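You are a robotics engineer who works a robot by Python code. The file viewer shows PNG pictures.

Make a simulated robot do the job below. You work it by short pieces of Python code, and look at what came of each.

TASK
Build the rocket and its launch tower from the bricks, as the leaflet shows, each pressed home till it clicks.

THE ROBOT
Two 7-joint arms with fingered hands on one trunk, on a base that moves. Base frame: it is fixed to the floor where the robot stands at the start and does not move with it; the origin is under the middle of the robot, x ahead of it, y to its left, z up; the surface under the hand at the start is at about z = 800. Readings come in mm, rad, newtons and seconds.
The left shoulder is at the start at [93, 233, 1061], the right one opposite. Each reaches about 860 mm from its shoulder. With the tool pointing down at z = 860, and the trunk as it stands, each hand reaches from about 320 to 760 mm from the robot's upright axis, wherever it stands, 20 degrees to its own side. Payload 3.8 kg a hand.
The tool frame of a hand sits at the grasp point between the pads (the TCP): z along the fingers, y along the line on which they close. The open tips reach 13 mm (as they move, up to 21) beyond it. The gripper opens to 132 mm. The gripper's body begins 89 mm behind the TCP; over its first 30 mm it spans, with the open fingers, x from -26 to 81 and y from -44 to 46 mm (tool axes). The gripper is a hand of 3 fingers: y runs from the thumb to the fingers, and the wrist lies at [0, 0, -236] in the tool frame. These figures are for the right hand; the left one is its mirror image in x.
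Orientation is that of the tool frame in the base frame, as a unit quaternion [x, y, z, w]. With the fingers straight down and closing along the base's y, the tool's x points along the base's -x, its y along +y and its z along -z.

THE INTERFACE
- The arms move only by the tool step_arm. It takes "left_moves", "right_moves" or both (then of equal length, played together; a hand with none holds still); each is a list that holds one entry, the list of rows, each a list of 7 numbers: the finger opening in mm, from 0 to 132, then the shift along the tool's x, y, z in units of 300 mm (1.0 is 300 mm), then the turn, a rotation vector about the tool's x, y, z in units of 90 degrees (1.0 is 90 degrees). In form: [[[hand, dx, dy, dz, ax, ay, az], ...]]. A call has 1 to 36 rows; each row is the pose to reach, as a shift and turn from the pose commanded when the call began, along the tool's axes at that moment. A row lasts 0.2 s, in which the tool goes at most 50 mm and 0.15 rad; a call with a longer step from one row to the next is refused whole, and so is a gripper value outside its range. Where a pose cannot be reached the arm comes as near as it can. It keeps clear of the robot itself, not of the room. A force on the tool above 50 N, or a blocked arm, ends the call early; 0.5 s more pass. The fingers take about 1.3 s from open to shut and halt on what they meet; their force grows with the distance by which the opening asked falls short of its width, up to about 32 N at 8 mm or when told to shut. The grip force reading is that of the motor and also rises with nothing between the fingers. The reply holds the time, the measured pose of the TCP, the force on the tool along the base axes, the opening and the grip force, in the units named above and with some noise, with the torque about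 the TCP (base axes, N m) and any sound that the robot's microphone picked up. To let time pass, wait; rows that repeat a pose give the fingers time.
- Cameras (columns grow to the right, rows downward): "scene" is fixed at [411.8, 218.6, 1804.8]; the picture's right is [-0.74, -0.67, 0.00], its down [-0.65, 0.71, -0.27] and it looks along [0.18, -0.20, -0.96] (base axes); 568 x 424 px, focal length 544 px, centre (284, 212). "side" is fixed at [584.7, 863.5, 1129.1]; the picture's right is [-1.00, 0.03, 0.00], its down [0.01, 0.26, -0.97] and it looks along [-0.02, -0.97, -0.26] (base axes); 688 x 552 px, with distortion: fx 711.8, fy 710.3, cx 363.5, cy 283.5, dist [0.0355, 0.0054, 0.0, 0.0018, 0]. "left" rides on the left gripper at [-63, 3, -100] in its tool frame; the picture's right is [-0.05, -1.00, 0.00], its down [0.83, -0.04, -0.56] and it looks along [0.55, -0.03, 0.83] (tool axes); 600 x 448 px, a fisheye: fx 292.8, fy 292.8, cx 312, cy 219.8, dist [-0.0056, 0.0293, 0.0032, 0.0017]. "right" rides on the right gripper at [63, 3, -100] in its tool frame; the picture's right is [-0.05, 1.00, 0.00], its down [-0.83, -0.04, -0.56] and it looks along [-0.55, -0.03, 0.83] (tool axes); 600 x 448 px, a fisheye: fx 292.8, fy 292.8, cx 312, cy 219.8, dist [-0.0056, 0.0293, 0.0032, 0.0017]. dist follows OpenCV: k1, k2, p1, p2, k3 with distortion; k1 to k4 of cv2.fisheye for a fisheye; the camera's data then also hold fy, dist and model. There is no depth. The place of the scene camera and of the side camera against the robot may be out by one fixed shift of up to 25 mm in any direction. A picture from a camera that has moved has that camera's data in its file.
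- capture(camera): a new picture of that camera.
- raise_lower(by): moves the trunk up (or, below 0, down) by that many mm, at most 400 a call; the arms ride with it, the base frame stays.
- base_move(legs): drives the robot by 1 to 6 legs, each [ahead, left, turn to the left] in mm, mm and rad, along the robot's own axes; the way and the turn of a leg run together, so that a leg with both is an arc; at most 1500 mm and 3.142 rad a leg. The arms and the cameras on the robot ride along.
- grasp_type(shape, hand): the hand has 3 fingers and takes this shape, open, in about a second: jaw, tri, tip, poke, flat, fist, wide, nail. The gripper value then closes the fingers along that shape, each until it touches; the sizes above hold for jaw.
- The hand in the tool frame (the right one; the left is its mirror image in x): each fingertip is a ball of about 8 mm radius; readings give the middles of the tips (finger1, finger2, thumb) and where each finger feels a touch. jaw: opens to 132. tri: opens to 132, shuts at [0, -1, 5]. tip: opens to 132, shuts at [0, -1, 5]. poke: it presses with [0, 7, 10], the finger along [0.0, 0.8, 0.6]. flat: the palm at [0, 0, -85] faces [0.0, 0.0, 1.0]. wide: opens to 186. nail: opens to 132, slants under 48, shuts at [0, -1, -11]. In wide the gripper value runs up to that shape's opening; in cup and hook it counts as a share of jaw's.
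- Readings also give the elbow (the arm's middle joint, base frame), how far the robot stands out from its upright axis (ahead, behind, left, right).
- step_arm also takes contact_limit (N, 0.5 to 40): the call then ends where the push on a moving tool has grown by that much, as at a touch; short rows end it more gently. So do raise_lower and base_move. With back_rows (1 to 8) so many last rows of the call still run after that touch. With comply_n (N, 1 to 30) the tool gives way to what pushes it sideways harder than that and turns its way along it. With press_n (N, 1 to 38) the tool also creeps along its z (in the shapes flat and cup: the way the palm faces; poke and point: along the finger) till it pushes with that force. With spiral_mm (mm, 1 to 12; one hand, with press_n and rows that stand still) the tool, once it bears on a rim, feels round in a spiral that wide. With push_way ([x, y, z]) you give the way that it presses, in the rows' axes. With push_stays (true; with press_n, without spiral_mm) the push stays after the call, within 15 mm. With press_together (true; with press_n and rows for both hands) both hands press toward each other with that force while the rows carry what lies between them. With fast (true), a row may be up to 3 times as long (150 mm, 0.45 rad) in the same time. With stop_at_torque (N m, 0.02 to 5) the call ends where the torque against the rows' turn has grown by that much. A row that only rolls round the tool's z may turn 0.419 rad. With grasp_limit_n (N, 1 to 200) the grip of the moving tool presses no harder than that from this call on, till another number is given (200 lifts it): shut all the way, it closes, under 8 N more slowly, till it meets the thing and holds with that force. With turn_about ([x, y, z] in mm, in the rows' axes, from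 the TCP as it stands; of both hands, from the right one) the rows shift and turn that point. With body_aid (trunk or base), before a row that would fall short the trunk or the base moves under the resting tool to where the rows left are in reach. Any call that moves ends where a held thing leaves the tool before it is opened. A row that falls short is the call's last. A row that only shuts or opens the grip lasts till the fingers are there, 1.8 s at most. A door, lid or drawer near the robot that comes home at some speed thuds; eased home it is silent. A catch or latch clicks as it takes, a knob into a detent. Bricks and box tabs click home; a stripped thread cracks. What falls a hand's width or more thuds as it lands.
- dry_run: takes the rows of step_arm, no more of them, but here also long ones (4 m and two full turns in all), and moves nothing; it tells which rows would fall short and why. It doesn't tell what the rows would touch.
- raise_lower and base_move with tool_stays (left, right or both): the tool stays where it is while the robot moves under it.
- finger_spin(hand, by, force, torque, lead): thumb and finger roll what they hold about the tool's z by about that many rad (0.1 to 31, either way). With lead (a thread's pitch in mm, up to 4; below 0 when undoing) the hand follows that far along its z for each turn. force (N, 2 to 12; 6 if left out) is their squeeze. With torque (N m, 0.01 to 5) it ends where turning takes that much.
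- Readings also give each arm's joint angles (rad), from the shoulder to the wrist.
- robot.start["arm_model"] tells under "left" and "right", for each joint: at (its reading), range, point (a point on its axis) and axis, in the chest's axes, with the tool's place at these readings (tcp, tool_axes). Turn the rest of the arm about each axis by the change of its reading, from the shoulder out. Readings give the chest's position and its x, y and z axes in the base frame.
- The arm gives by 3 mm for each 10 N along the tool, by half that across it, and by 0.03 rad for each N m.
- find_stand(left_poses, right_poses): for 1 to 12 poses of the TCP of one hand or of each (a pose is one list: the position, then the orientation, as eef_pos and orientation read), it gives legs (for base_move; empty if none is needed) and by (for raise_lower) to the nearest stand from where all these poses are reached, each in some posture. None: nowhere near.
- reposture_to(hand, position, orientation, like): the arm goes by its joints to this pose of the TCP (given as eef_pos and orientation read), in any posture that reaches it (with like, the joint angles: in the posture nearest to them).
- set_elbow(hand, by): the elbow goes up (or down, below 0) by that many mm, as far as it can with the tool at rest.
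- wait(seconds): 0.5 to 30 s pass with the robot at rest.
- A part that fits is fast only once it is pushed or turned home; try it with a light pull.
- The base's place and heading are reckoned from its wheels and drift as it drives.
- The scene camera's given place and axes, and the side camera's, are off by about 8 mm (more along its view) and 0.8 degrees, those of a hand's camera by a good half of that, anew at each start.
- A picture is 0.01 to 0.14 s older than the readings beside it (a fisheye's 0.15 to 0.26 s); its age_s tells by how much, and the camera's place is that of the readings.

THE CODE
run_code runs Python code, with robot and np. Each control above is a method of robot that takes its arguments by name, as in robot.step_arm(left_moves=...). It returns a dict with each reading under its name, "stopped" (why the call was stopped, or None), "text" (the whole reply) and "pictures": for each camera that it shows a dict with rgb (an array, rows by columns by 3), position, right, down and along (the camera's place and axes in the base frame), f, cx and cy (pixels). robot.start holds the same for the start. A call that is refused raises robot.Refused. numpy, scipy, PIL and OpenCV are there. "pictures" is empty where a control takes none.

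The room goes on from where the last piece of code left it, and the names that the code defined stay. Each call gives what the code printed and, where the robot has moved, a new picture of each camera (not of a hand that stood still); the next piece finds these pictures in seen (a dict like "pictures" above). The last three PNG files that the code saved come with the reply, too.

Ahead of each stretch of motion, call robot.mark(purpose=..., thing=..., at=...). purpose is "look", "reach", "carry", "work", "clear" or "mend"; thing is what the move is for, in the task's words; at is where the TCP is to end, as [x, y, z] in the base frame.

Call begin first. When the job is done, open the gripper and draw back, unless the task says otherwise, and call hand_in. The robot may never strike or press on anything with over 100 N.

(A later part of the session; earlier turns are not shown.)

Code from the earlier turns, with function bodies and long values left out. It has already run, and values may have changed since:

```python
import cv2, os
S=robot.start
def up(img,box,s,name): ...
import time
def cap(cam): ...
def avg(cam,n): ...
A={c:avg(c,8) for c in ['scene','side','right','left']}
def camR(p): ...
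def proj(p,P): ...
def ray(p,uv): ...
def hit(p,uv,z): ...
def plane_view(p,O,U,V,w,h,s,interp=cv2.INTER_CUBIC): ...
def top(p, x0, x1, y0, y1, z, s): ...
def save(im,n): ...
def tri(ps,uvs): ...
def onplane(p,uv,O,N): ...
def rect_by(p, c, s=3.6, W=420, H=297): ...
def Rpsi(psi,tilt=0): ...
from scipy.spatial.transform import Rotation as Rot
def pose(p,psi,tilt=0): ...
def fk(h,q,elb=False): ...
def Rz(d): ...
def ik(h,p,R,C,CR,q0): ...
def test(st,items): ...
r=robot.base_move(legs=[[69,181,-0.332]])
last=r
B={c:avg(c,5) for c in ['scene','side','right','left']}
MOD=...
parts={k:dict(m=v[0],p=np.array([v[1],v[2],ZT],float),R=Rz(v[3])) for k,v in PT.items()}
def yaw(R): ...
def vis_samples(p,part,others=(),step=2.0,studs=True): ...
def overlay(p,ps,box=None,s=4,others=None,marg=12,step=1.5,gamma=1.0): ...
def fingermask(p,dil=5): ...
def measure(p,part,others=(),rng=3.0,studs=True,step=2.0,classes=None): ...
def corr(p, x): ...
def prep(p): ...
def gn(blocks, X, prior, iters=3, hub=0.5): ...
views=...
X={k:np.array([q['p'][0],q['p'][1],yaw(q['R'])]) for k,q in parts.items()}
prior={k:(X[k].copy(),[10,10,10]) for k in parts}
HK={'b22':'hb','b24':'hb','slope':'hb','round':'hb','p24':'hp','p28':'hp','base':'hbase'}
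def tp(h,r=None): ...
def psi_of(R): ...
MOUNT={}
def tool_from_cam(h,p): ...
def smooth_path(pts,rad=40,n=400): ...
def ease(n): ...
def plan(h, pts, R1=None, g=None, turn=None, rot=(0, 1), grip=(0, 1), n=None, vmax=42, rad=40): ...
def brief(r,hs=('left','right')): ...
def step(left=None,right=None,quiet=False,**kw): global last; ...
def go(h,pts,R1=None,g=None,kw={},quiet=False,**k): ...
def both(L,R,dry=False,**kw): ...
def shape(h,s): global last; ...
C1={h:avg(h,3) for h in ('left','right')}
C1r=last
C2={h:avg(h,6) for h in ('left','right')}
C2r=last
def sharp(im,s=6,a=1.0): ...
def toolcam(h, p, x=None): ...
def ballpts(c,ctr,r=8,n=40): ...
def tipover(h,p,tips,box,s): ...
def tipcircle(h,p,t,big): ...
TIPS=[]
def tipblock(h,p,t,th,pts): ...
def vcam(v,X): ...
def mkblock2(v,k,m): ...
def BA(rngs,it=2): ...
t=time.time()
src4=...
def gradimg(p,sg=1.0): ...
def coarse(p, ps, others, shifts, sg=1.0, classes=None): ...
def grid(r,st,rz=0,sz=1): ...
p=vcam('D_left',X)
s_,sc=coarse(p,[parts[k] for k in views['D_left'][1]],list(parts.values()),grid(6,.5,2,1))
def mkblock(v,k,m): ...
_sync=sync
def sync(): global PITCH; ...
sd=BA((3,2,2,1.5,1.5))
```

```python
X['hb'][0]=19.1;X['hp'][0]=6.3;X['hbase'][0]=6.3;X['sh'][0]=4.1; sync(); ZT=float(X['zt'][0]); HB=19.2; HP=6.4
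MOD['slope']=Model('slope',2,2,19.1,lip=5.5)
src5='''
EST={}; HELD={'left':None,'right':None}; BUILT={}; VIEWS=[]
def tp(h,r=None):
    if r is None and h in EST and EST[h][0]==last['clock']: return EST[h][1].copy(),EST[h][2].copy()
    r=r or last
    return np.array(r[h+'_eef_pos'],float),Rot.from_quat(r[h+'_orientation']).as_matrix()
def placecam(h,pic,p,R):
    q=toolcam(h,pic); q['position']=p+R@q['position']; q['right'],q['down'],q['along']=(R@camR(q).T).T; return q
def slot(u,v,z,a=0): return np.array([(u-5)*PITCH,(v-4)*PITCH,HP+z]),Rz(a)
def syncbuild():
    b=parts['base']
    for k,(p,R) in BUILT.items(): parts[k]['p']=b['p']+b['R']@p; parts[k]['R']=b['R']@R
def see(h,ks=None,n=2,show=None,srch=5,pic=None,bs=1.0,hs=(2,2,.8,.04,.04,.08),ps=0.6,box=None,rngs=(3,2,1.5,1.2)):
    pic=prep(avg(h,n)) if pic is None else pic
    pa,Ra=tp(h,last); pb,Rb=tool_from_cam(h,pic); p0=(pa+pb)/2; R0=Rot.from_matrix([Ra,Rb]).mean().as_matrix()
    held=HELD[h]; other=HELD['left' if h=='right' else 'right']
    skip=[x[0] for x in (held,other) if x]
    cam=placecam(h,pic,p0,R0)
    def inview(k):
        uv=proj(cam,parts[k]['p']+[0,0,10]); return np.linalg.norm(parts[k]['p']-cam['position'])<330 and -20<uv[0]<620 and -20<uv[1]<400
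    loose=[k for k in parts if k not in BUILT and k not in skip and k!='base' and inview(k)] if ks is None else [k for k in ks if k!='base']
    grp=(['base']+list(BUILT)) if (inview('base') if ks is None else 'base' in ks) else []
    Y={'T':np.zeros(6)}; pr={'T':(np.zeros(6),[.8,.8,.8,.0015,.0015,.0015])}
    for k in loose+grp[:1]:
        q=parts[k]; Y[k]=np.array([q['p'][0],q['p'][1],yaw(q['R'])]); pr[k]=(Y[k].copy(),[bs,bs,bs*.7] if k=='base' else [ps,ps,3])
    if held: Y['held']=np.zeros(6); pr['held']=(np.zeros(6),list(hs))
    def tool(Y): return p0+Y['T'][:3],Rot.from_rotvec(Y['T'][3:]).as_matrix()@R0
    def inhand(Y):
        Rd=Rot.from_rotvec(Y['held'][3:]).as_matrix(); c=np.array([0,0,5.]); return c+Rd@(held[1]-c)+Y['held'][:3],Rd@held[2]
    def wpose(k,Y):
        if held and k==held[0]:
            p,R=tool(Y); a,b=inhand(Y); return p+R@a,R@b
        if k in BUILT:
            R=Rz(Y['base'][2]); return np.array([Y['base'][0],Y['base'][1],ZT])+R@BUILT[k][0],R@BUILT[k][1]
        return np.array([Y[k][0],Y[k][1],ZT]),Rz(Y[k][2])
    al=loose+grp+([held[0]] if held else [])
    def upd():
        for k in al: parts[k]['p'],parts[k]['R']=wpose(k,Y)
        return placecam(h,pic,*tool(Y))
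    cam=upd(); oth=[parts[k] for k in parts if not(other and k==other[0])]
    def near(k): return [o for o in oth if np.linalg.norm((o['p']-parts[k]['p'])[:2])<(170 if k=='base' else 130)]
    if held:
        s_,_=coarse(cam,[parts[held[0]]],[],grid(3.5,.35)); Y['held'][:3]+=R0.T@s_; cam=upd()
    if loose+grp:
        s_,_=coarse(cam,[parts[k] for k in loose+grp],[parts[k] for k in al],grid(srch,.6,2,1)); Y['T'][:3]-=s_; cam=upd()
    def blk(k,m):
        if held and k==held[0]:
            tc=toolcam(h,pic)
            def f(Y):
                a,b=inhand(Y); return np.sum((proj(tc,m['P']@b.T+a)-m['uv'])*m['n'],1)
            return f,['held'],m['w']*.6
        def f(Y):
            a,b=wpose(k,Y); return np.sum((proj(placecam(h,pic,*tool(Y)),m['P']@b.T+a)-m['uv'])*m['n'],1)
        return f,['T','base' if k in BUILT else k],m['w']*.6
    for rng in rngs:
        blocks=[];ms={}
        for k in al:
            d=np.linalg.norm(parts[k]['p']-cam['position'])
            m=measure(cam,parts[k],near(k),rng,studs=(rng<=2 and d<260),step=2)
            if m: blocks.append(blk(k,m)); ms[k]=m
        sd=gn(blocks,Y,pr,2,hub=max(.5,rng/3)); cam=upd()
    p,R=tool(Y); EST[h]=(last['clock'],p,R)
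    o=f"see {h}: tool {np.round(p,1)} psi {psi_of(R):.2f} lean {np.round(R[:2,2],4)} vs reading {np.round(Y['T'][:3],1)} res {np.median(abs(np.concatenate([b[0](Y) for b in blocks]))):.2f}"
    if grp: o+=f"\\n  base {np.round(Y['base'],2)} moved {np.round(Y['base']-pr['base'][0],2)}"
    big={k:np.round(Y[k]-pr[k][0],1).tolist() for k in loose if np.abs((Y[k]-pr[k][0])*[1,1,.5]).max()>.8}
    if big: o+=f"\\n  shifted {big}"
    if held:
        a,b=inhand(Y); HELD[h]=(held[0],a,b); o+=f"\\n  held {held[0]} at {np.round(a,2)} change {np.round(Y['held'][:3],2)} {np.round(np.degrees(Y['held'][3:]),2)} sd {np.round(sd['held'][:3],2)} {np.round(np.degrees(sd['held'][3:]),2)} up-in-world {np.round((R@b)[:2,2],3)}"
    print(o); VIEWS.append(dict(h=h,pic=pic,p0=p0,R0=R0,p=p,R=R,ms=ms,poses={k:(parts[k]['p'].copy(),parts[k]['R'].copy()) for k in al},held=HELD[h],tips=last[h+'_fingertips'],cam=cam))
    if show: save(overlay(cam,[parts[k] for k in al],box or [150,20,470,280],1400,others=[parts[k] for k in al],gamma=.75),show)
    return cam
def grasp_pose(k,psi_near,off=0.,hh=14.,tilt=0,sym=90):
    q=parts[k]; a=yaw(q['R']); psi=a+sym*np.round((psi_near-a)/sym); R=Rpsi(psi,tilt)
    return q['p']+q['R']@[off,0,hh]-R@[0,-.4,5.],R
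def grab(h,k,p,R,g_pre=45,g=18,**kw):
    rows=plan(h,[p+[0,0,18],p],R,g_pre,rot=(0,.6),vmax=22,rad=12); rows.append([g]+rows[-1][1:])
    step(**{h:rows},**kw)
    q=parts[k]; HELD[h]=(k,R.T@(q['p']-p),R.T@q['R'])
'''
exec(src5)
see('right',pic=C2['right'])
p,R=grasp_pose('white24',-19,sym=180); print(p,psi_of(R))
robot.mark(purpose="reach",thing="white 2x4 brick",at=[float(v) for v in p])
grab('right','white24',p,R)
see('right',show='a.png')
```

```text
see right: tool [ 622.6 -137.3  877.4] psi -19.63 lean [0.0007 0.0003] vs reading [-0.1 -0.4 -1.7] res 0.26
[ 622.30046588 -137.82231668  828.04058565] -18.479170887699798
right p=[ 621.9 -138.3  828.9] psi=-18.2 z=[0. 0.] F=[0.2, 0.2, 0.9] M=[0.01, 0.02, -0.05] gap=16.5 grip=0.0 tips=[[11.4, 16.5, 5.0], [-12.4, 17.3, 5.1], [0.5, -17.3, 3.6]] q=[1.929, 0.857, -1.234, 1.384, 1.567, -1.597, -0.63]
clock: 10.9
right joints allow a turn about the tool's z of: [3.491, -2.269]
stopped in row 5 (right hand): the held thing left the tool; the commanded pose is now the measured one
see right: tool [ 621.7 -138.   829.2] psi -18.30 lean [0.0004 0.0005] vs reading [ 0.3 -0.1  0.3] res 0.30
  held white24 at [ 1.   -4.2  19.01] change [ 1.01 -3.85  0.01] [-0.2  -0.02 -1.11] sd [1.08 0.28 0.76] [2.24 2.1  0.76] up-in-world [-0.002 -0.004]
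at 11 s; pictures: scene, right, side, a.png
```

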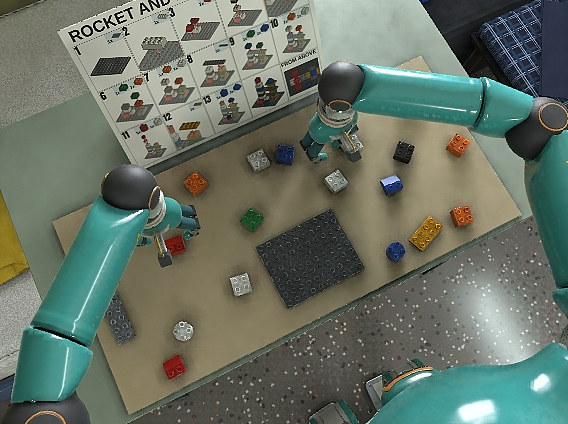

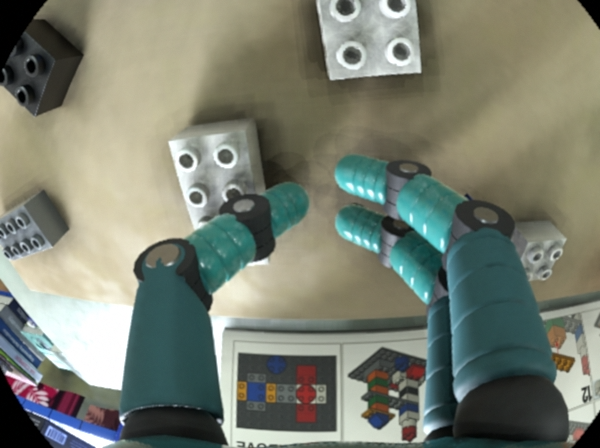

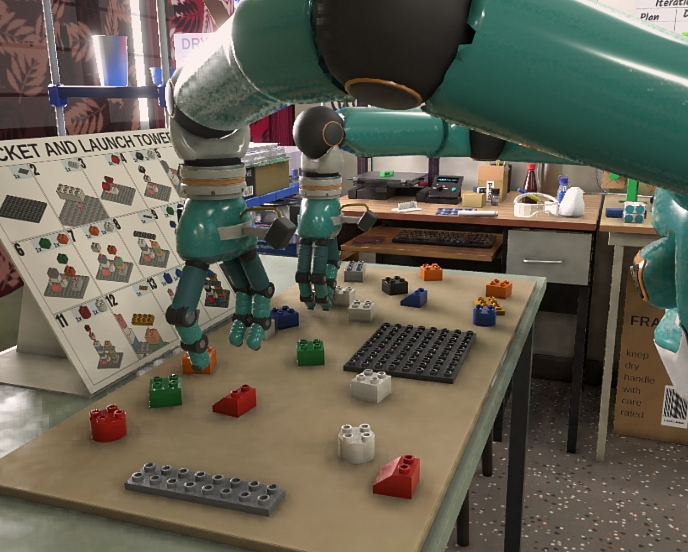

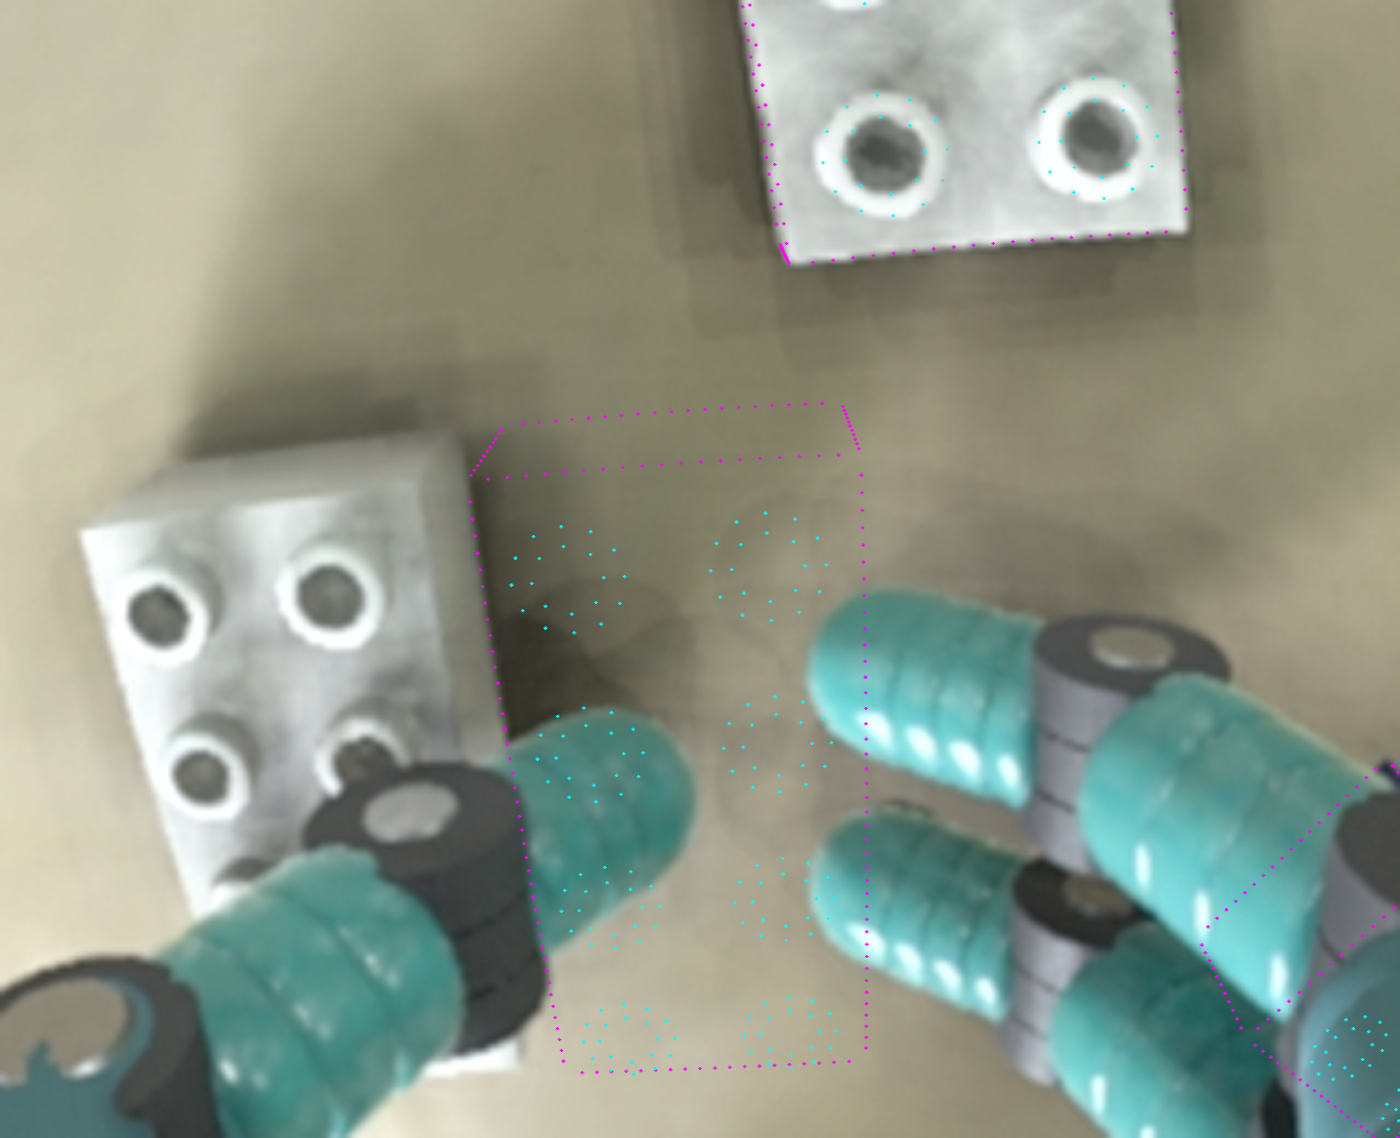

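```python
HELD['right']=None
print(last['text'])
pic=prep(avg('right',3)); cam=VIEWS[-1]['cam']
st=hit(cam,[(186.5,160),(225.5,156),(196.5,196.5)],ZT+23.3); print(st)
d=st[2]-st[0]; a=np.degrees(np.arctan2(d[1],d[0])); print(a,np.linalg.norm(d),np.linalg.norm(st[1]-st[0]))
w=parts['white24']; w['R']=Rz(a); w['p']=(st[0]+st[1])/2+w['R']@[24,0,-23.3]
see('right',pic=pic,show='a.png',ps=2,box=[120,20,470,300]); print(w['p'],yaw(w['R']))
sp=prep(avg('side',6)); sc_=corr(sp,X['cam_side'])
im=overlay(sc_,[parts[k] for k in('white24','whiteA','blue','whiteB')],[240,250,400,340],9)
p,R=tp('right')
for t in last['right_fingertips']:
    for u,v in proj(sc_,ballpts(sc_['position'],p+R@t)): cv2.circle(im,(int((u-240+.5)*9),int((v-250+.5)*9)),1,(255,255,0),-1)
save(im,'b.png')
```

```text
clock: 10.9
left_eef_pos: [709.3, 193.2, 877.1]
left_orientation: [0.968, -0.251, -0.001, -0.001]
left_ft_force: [0.5, 0.5, -0.6]
left_moment: [0.01, 0.02, -0.01]
left_finger_gap: 52.4
left_grasp_force: 0.0
left_shape: tip
left_fingertips: [[-12.1, 34.1, 5.9], [12.7, 34.2, 4.7], [0.0, -35.3, 4.3]]
left_joint angles: [2.276, 1.194, -1.735, 1.569, -1.246, 1.395, 2.185]
left_elbow: [558.6, 446.3, 1157.5]
right_eef_pos: [621.9, -138.3, 828.9]
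right_orientation: [0.158, 0.987, 0.0, 0.0]
right_ft_force: [0.2, 0.2, 0.9]
right_moment: [0.01, 0.02, -0.05]
right_finger_gap: 16.5
right_grasp_force: 0.0
right_shape: jaw
right_fingertips: [[11.4, 16.5, 5.0], [-12.4, 17.3, 5.1], [0.5, -17.3, 3.6]]
right_joint angles: [1.929, 0.857, -1.234, 1.384, 1.567, -1.597, -0.63]
right_elbow: [363.0, -289.2, 1056.2]
right joints allow a turn about the tool's z of: [3.491, -2.269]
trunk travel left (down, up): [-353.0, 129.0]
robot x, y, heading: [97.5, 165.7, -0.328]
stands out: [646.0, 280.0, 492.0, 409.0]
chest position: [139.9, 152.2, 1051.3]
chest axes: [[0.8284, -0.2845, -0.4824], [0.3248, 0.9458, 0.0], [0.4562, -0.1567, 0.8759]]
stopped in row 5 (right hand): the held thing left the tool; the commanded pose is now the measured one
[[ 583.24096825 -176.36762796  832.34058565]
 [ 588.18351996 -161.28398245  832.34058565]
 [ 598.38371801 -181.06606426  832.34058565]]
-17.237877695964407 15.854910094886742 15.87278107818651
see right: tool [ 621.5 -137.8  829. ] psi -18.27 lean [0.0002 0.0002] vs reading [ 0.2 -0.   0.1] res 0.24
[ 608.46343399 -176.20838951  809.04058565] -17.460745151101314
at 11 s; pictures: a.png, b.png
```

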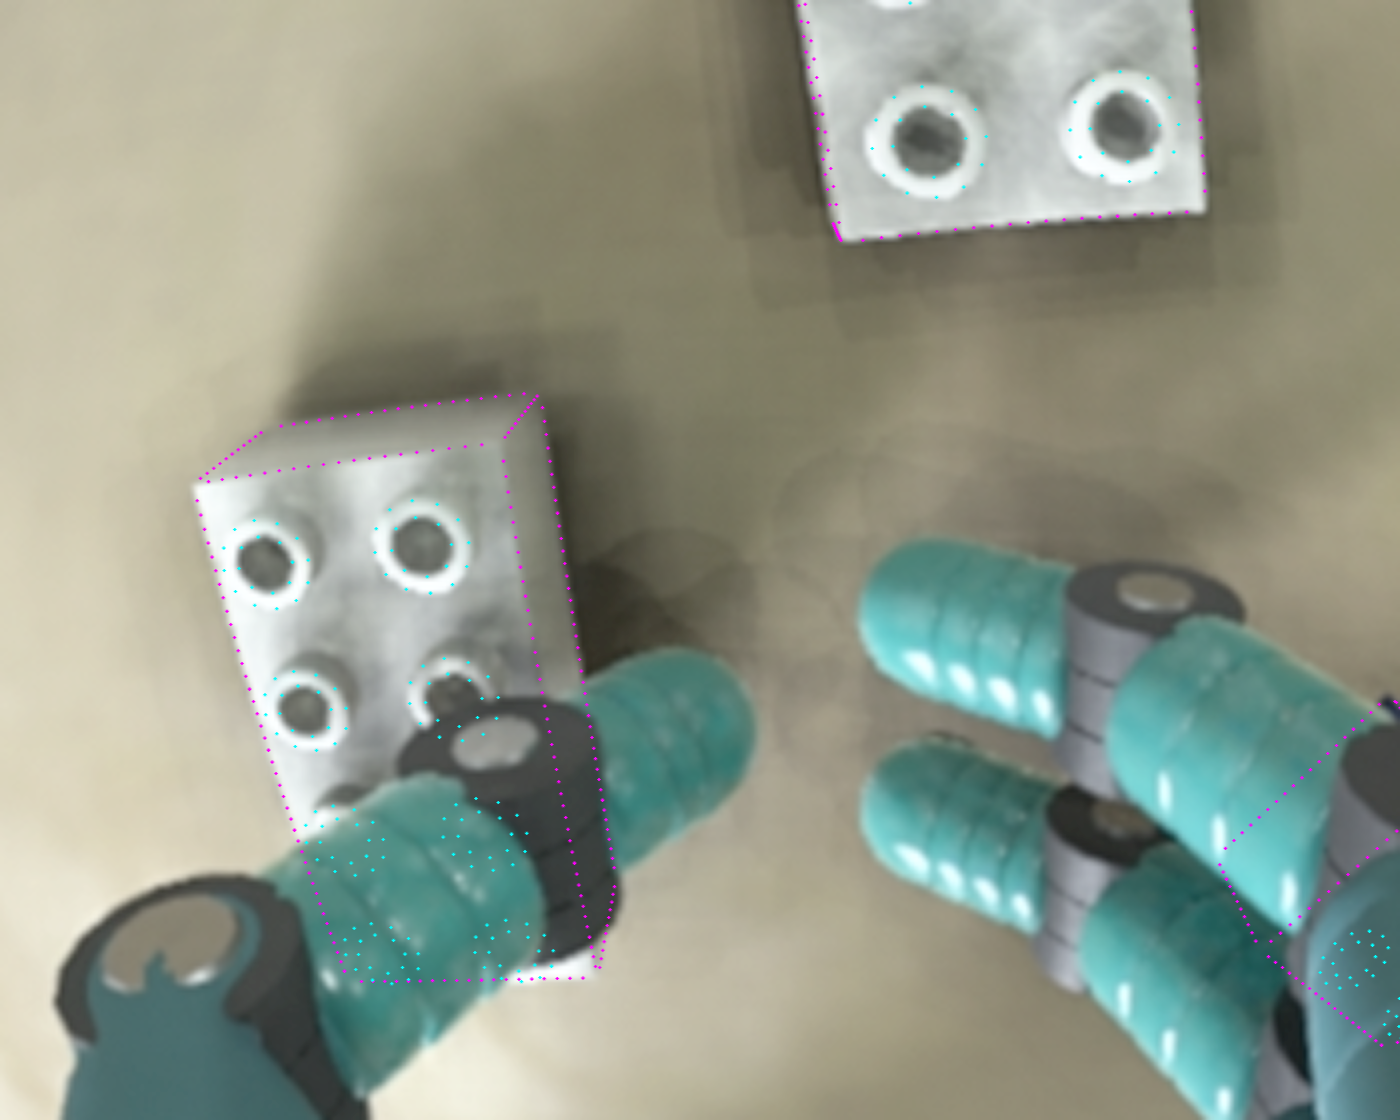

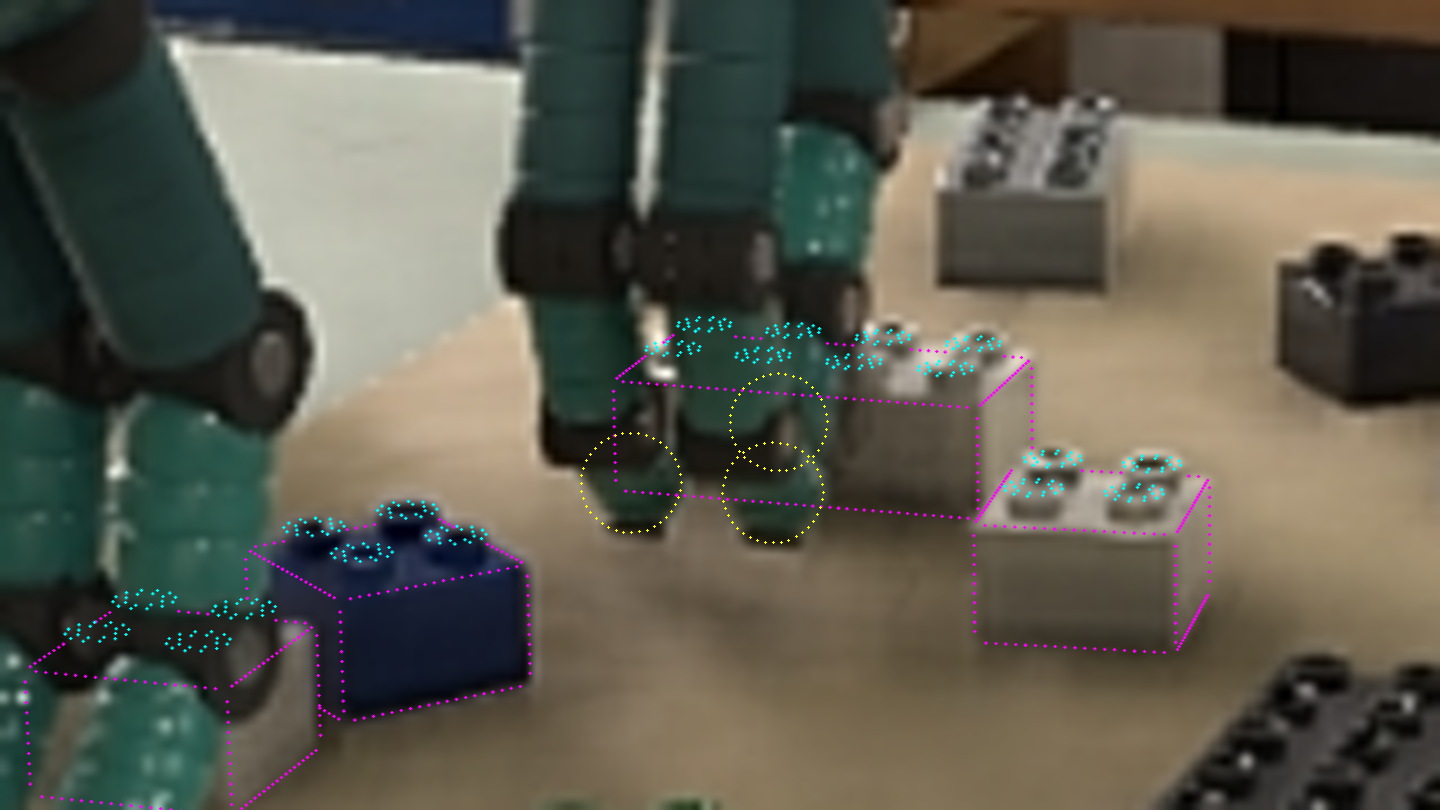

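```python
p0,R0=tp('right')
p,R=grasp_pose('white24',-19,sym=180,hh=11.5); print(p)
robot.mark(purpose="mend",thing="white 2x4 brick",at=[float(v) for v in p])
rows=plan('right',[p0+[0,0,42],p+[0,0,46],p],R,48,grip=(.15,.55),vmax=24,rad=20)
step(right=rows)
see('right',show='a.png')
print(np.round(tp('right')[0]-p,2))
```

```text
[ 608.58345491 -175.82682041  825.54058565]
right p=[ 609.9 -175.6  825.9] psi=-17.6 z=[0.    0.002] F=[0.7, -0.7, -0.5] M=[0.03, 0.04, -0.01] gap=47.9 grip=0.1 tips=[[12.0, 31.3, 5.1], [-11.8, 31.6, 4.3], [0.4, -32.6, 4.1]] q=[1.878, 0.944, -1.201, 1.424, 1.557, -1.599, -0.695]
clock: 12.8
right joints allow a turn about the tool's z of: [3.665, -2.269]
see right: tool [ 609.1 -175.8  824.1] psi -17.68 lean [0.     0.0015] vs reading [-0.3 -0.4 -1.1] res 0.29
[ 0.57  0.06 -1.45]
at 13 s; pictures: scene, right, side, a.png
```

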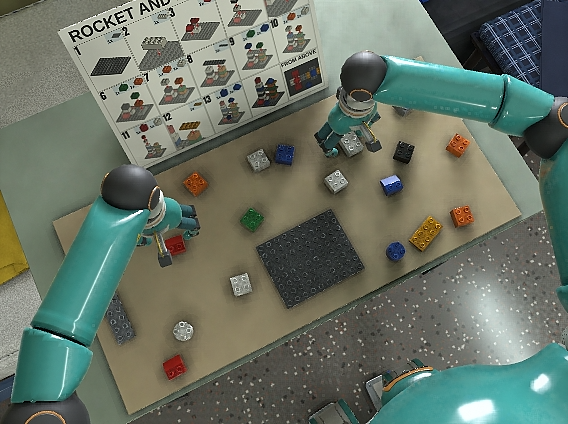

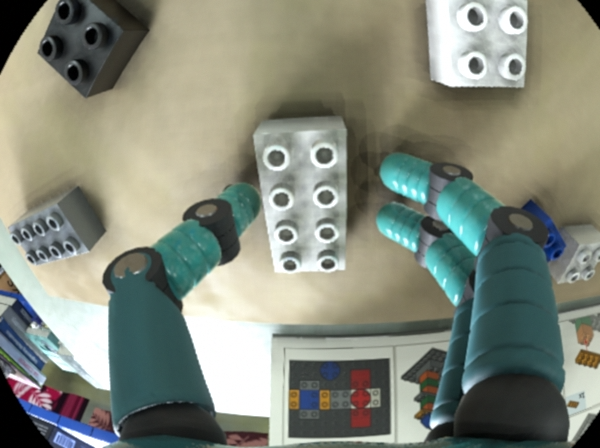

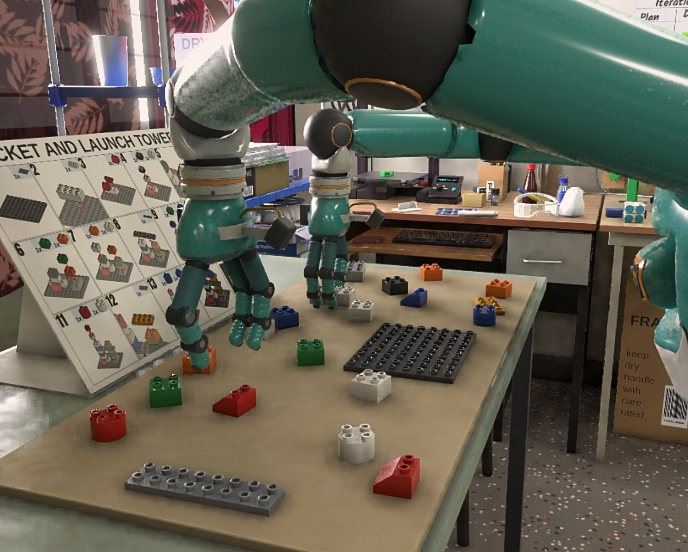

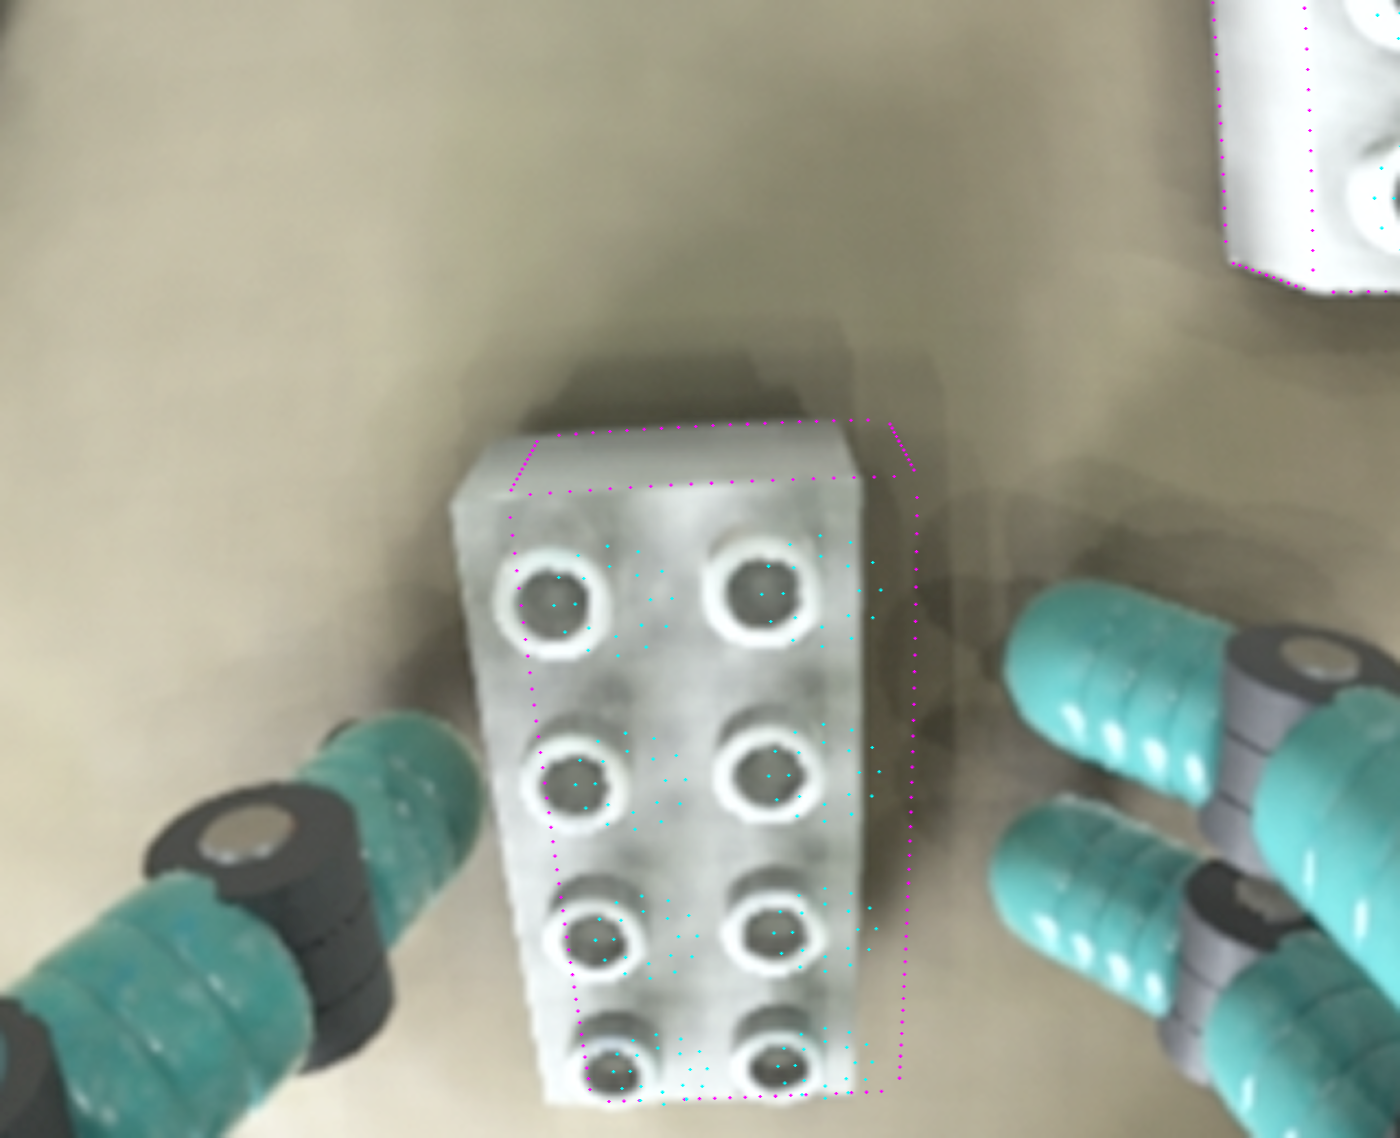

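```python
def refind(h,k,r=10,show=None,**kw):
    v=VIEWS[-1]; assert v['h']==h
    s_,sc=coarse(v['cam'],[parts[k]],[],grid(r,.4)); parts[k]['p']=parts[k]['p']+s_
    print('refind',k,np.round(s_,1),round(sc,2)); return see(h,pic=v['pic'],show=show,**kw)
refind('right','white24')
p,R=grasp_pose('white24',-19,sym=180,hh=11.5); print(p,np.round(p-tp('right')[0],2))
rows=plan('right',[p],R,44,n=2); rows+=[rows[-1],[0]+rows[-1][1:]]
step(right=rows,grasp_limit_n=15)
q=parts['white24']; HELD['right']=('white24',R.T@(q['p']-p),R.T@q['R'])
see('right',show='a.png')
```

```text
refind white24 [-1.2 -4.4  0. ] 3.69
see right: tool [ 609.2 -175.7  824. ] psi -17.67 lean [-0.      0.0016] vs reading [-0.2 -0.4 -1.2] res 0.27
[ 607.42183633 -180.33635194  825.54058565] [-1.8  -4.6   1.57]
right p=[ 608.1 -178.8  830.7] psi=-17.1 z=[0.005 0.003] F=[0.4, 3.0, 12.5] M=[0.14, -0.09, 0.0] gap=19.0 grip=8.0 tips=[[12.1, 19.0, 6.0], [-12.2, 18.9, 6.3], [0.1, -22.4, 4.8]] q=[1.881, 0.956, -1.194, 1.431, 1.562, -1.606, -0.709]
clock: 14.8
left_mean force: [-0.12, -0.17, 0.28]
right_mean force: [-0.49, 0.6, 2.59]
right joints allow a turn about the tool's z of: [3.665, -2.269]
see right: tool [ 607.  -179.9  830.3] psi -17.18 lean [0.004  0.0026] vs reading [-0.5 -1.7 -0.8] res 0.32
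  held white24 at [ 3.14  0.82 16.84] change [3.16 1.13 0.34] [-0.47 -0.1  -0.45] sd [0.28 0.17 0.44] [0.96 0.55 0.31] up-in-world [-0.008 -0.01 ]
at 15 s; pictures: scene, right, side, a.png
```

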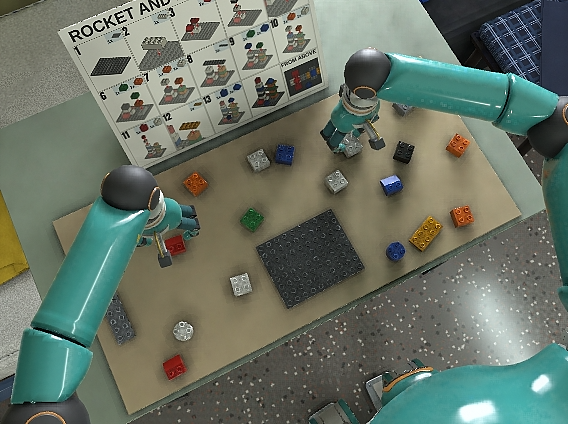

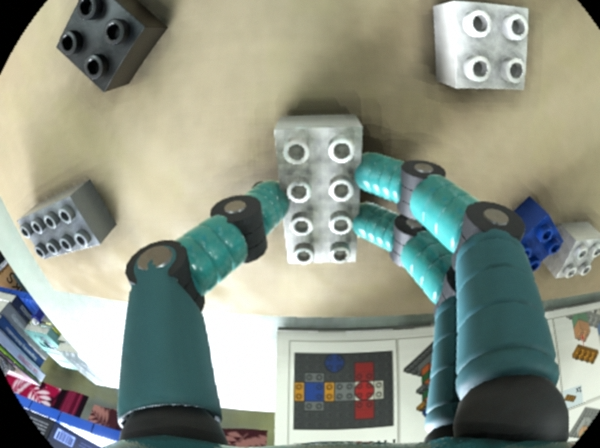

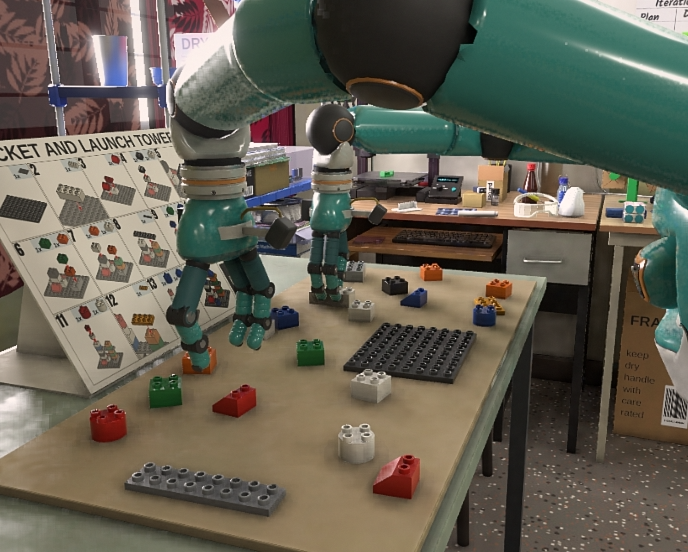

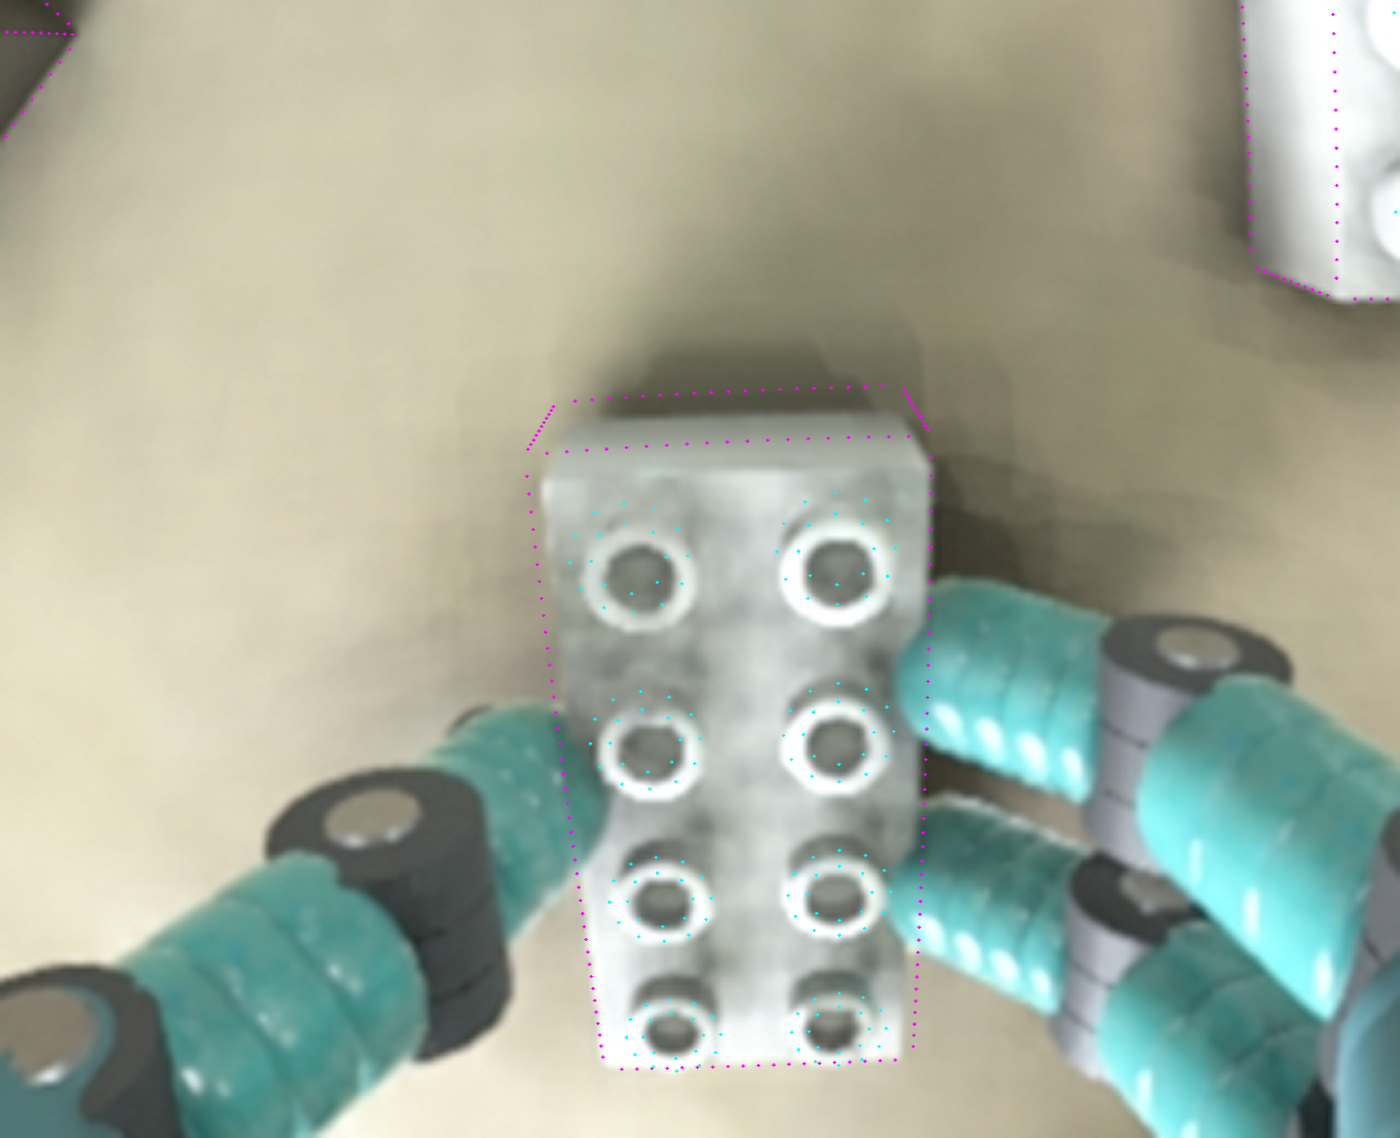

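```python
print(last['text'])
print(robot.dry_run(right_moves=[[[0,0,0,0,0,0,0]]])['text'])
pic=prep(avg('right',3)); print(pic['position'],pic['age_s'],tool_from_cam('right',pic)[0])
HELD['right']=None
w=parts['white24']; w['p']=np.array([607.4,-180.3,ZT]); w['R']=Rz(-17.5)
see('right',pic=pic,ps=2)
refind('right','white24',show='a.png',ps=2,box=[220,100,420,280])
p,R=tp('right'); print('brick in tool',R.T@(w['p']-p))
save(tipover('right',pic,last['right_fingertips'],(220,100,420,280),7),'b.png')
sp=prep(avg('side',4)); up(sp['rgb'],(280,250,380,325),14,'c.png')
```

```text
clock: 14.8
left_eef_pos: [708.8, 193.8, 877.2]
left_orientation: [0.968, -0.251, -0.001, -0.001]
left_ft_force: [-0.3, 0.2, -0.7]
left_mean force: [-0.12, -0.17, 0.28]
left_moment: [-0.03, 0.02, 0.01]
left_finger_gap: 52.4
left_grasp_force: 0.1
left_shape: tip
left_fingertips: [[-12.1, 34.1, 5.9], [12.7, 34.2, 4.7], [0.0, -35.3, 4.3]]
left_joint angles: [2.276, 1.194, -1.735, 1.569, -1.246, 1.395, 2.185]
left_elbow: [558.6, 446.3, 1157.5]
right_eef_pos: [608.1, -178.8, 830.7]
right_orientation: [0.149, 0.989, 0.002, 0.002]
right_ft_force: [0.4, 3.0, 12.5]
right_mean force: [-0.49, 0.6, 2.59]
right_moment: [0.14, -0.09, 0.0]
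right_finger_gap: 19.0
right_grasp_force: 8.0
right_shape: jaw
right_fingertips: [[12.1, 19.0, 6.0], [-12.2, 18.9, 6.3], [0.1, -22.4, 4.8]]
right_joint angles: [1.881, 0.956, -1.194, 1.431, 1.562, -1.606, -0.709]
right_elbow: [339.0, -313.5, 1054.5]
right joints allow a turn about the tool's z of: [3.665, -2.269]
trunk travel left (down, up): [-353.0, 129.0]
robot x, y, heading: [97.5, 165.8, -0.326]
stands out: [645.0, 280.0, 492.0, 443.0]
chest position: [139.4, 152.8, 1051.5]
chest axes: [[0.8288, -0.2847, -0.4817], [0.3247, 0.9458, -0.0003], [0.4557, -0.1561, 0.8763]]
every row is in reach
right fingertips at the last pose, as now bent (base frame): [[601.0, -159.0, 821.0], [624.0, -166.0, 821.0], [600.0, -201.0, 822.0]]
[ 547.2 -156.8  931.2] 0.224 [ 606.98163651 -177.48901439  831.52385141]
see right: tool [ 607.3 -179.1  830.1] psi -17.19 lean [0.0042 0.0033] vs reading [-0.3 -1.  -1. ] res 0.28
  shifted {'whiteB': [0.3, 0.8, -0.0], 'white24': [0.4, 1.6, -0.4], 'gray24': [0.2, 1.2, 0.0], 'black': [0.3, 1.0, -0.1]}
refind white24 [0. 0. 0.] 3.25
see right: tool [ 607.4 -178.6  830.1] psi -17.19 lean [0.0043 0.0035] vs reading [-0.1 -0.5 -1. ] res 0.28
brick in tool [-0.25242011  0.49463358 21.05669268]
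at 15 s; pictures: scene, side, a.png, b.png, c.png
```

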